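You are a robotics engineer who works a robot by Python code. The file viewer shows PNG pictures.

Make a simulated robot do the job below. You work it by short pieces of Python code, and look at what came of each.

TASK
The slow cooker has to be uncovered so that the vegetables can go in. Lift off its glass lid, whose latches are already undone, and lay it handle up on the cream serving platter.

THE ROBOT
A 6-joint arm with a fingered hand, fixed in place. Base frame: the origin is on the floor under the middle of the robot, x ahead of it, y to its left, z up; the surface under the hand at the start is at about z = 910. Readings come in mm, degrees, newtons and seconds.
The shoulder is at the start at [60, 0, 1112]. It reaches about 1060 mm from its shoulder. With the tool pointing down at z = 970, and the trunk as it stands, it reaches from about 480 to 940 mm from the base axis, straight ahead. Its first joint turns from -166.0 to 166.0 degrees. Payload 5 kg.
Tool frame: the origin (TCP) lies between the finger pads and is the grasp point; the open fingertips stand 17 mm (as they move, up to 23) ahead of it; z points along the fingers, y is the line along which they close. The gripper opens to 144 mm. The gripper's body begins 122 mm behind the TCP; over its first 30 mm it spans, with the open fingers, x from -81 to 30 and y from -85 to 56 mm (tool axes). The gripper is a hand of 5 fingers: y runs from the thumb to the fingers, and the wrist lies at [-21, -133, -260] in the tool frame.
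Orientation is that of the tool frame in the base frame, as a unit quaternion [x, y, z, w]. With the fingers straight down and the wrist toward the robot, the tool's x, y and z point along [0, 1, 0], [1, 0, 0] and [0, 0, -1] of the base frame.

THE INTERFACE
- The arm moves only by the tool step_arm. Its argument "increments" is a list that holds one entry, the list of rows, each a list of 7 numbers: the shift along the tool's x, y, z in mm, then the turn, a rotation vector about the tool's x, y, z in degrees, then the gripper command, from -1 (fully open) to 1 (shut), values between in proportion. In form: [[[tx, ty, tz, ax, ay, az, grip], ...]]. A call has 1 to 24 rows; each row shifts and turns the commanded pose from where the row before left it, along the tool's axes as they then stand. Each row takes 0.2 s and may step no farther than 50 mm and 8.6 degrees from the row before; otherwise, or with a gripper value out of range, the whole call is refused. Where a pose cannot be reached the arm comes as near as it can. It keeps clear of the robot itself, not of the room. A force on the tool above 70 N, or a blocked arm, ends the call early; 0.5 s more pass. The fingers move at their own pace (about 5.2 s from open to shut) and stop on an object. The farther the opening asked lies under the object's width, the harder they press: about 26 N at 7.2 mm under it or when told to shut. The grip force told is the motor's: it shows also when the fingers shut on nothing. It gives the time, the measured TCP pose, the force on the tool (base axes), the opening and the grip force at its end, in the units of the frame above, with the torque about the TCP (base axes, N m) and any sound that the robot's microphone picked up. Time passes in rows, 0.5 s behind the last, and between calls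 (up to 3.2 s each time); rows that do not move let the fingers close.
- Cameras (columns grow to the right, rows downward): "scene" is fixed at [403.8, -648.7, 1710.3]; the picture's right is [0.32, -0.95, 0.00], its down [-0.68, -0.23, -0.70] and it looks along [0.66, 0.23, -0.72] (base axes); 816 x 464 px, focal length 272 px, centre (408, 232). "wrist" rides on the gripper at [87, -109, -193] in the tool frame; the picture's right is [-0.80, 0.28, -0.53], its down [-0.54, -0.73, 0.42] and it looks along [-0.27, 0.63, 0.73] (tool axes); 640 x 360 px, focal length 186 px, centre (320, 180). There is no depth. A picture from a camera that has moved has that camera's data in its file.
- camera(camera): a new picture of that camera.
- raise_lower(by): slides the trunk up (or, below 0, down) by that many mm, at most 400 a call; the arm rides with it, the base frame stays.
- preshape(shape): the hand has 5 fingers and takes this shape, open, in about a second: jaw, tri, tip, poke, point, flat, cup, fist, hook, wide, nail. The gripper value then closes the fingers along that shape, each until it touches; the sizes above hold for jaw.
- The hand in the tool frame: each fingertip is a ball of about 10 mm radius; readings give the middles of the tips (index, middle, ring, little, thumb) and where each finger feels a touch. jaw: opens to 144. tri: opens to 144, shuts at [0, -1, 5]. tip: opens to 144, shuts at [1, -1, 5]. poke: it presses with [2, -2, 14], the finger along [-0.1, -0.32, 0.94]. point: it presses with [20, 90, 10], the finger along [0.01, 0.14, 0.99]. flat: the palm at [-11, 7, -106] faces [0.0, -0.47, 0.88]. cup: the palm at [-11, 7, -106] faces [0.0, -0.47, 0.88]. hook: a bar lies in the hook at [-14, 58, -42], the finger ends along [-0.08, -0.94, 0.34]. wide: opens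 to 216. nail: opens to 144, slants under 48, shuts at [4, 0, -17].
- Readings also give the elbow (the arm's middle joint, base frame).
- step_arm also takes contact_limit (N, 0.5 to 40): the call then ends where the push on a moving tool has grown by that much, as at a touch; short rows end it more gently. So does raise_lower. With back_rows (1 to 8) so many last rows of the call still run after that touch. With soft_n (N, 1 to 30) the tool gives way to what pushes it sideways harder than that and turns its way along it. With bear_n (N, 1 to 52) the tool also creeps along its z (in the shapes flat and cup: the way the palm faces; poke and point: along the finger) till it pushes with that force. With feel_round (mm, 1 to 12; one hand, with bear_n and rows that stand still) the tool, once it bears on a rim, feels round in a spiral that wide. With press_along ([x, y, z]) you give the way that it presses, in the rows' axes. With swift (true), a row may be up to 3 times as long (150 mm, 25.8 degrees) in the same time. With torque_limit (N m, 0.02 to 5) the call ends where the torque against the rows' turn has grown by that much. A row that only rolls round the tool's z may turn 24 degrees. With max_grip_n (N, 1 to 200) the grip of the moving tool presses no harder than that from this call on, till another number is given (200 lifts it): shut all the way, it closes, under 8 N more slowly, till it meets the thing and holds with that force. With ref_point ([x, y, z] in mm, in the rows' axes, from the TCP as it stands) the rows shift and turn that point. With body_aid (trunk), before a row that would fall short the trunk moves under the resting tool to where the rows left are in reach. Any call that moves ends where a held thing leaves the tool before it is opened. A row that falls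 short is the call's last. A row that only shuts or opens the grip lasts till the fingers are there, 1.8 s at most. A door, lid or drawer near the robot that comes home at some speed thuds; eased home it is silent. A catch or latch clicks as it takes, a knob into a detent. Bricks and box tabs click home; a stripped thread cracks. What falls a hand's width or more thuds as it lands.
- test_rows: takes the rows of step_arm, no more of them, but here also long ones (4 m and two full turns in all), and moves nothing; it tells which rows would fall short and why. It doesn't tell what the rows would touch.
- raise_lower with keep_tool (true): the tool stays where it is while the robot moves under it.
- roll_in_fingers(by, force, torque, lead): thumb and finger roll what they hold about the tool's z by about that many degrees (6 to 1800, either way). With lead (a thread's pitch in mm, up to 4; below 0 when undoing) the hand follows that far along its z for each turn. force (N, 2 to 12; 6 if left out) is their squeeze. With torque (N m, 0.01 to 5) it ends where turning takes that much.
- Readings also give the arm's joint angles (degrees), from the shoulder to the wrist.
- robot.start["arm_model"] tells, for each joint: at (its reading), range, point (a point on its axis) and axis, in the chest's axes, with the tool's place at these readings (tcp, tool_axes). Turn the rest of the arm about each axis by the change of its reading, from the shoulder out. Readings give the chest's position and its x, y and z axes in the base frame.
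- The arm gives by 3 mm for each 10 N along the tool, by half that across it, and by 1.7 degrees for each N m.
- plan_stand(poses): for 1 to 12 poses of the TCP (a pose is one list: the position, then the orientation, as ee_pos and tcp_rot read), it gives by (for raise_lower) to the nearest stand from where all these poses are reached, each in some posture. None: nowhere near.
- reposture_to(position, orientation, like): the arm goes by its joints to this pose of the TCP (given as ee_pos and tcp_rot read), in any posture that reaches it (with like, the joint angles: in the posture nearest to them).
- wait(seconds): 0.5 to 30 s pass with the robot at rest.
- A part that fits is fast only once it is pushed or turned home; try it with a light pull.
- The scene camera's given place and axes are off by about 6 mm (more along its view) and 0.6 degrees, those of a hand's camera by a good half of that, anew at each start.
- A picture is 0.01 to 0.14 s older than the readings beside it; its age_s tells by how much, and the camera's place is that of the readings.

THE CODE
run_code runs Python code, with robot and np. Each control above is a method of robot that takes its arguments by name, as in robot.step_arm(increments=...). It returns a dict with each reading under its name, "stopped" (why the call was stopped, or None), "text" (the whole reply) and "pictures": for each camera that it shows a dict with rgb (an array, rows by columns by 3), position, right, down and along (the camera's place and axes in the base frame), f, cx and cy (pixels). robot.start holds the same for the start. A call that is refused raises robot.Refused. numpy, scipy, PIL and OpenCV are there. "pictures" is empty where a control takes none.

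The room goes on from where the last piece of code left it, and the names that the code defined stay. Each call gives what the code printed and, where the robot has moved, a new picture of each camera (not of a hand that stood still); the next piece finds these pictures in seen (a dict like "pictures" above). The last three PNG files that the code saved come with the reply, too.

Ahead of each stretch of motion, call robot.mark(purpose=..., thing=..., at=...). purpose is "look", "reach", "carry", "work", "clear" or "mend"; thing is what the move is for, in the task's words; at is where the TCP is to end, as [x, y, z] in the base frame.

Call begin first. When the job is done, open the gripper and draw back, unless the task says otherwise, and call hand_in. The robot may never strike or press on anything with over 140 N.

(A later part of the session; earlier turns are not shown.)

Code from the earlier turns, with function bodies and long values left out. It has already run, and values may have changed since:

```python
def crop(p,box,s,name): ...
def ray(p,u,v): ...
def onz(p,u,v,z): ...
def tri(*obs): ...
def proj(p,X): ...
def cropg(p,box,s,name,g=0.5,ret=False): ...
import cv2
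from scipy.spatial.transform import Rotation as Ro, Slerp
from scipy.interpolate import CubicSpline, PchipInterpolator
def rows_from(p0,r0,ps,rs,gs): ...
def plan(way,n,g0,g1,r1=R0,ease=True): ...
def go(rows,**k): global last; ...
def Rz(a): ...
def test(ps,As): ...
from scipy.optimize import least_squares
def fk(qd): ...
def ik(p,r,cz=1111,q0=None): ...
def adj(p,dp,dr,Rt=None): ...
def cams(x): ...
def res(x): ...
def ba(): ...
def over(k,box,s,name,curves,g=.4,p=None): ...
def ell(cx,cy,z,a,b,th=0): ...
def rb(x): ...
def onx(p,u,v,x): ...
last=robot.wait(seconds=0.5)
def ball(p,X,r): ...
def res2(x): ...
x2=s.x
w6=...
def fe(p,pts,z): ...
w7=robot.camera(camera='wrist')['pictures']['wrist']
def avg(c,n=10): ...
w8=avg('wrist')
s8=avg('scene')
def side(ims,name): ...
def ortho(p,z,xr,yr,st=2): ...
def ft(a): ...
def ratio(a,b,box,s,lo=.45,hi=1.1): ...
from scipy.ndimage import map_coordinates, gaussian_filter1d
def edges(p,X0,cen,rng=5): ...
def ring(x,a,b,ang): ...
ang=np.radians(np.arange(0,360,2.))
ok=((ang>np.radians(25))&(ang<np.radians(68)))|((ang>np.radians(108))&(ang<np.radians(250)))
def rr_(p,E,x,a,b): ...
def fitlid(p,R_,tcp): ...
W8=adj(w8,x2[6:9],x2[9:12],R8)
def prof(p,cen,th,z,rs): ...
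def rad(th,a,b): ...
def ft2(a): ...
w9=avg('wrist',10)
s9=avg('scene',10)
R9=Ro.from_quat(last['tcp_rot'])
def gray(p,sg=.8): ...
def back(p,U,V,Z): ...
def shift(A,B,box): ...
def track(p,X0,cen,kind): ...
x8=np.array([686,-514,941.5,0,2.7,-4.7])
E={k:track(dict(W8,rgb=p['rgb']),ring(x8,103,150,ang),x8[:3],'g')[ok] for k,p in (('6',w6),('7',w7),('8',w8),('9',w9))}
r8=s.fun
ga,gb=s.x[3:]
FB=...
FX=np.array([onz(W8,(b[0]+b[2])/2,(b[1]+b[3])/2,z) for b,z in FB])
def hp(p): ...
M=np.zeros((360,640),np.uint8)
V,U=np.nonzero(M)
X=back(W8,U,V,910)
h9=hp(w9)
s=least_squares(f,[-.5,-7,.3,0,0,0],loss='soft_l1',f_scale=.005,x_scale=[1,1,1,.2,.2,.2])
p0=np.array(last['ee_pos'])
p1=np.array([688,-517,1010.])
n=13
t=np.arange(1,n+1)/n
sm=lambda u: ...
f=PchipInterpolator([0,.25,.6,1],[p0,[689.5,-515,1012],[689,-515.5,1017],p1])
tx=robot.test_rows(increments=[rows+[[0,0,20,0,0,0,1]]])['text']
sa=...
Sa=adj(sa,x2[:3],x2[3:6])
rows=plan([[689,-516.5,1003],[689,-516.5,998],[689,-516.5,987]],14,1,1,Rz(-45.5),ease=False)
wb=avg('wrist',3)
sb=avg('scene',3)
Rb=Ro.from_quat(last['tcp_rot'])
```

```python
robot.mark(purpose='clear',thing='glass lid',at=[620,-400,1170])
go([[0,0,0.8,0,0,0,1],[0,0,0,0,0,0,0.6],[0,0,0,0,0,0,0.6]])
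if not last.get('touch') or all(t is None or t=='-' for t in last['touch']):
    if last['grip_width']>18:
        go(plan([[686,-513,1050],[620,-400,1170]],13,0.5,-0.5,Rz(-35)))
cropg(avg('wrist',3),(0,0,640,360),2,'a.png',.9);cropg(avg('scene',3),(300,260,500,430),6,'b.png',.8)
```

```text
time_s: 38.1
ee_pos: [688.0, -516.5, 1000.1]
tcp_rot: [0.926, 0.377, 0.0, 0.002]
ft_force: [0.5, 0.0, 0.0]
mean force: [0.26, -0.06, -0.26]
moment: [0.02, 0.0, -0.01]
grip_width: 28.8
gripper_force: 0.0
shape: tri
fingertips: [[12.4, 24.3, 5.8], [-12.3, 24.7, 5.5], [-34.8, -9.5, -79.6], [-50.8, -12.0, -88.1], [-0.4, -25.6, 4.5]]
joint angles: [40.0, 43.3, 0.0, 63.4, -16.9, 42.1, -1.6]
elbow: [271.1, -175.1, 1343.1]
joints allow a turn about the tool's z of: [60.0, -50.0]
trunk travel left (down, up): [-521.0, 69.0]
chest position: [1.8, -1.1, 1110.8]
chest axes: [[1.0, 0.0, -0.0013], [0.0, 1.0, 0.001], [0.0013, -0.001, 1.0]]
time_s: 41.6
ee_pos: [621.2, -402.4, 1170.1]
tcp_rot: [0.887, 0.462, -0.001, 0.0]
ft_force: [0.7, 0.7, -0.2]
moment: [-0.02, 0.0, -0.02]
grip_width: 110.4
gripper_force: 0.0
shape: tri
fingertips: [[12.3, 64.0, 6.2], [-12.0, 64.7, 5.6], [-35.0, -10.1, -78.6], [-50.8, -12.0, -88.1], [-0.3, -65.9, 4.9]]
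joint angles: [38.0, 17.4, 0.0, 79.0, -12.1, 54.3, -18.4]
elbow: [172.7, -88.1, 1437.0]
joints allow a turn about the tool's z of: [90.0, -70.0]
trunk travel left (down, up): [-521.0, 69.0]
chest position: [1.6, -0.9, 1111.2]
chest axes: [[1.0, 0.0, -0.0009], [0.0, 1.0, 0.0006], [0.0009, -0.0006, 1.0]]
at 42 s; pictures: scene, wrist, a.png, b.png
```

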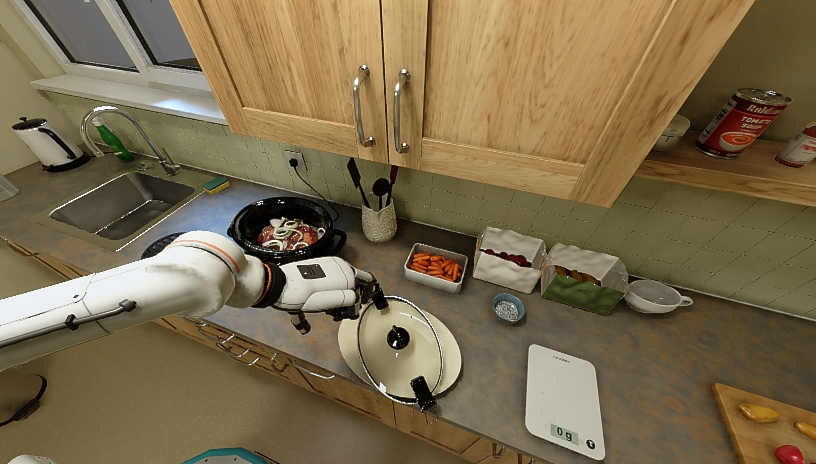

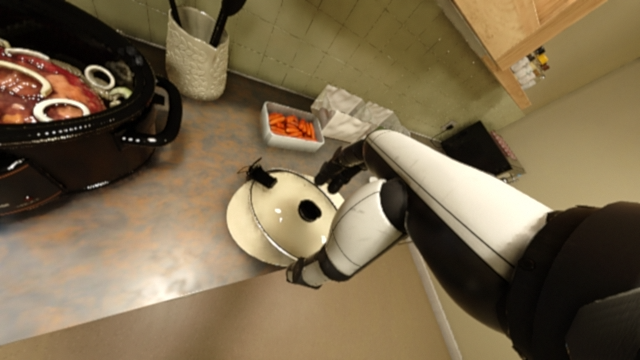

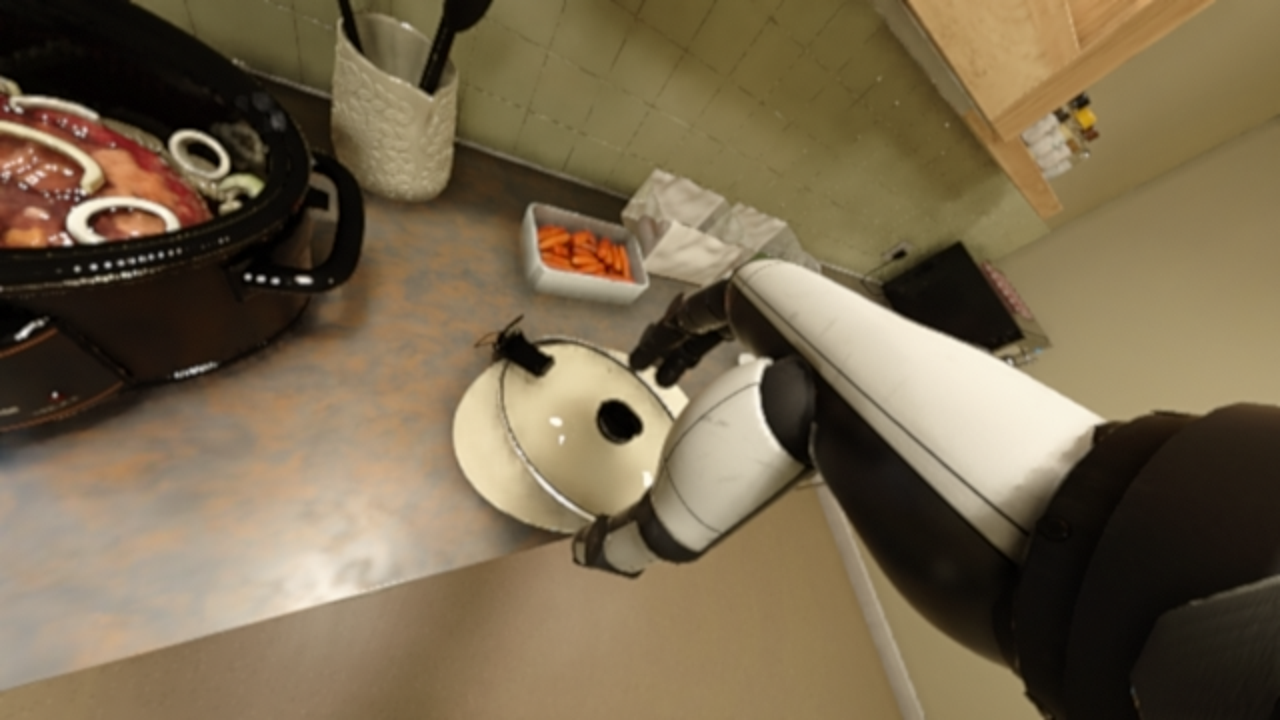

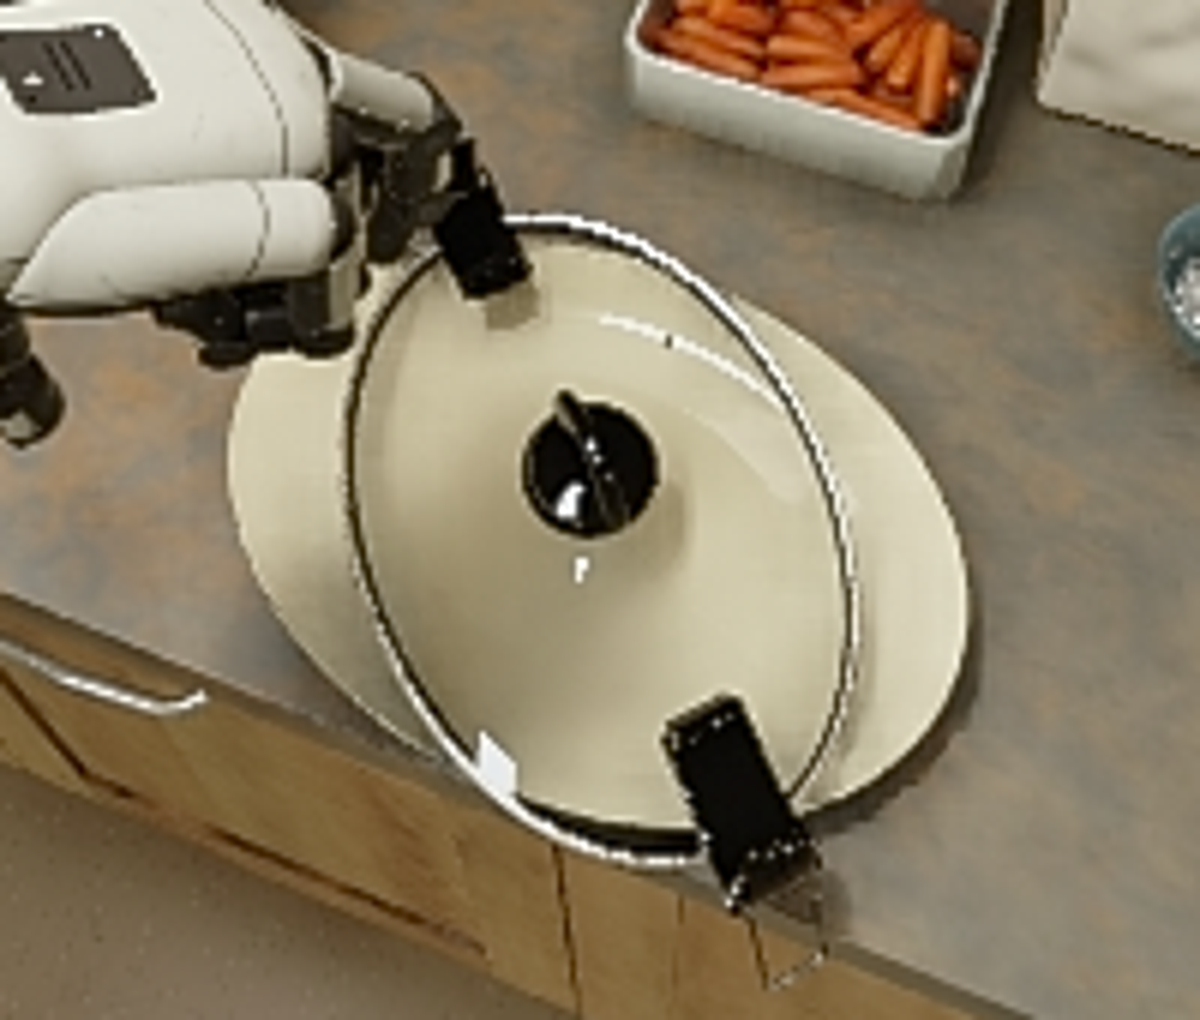

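Request:
hand_in()

```text
Handed in.
```

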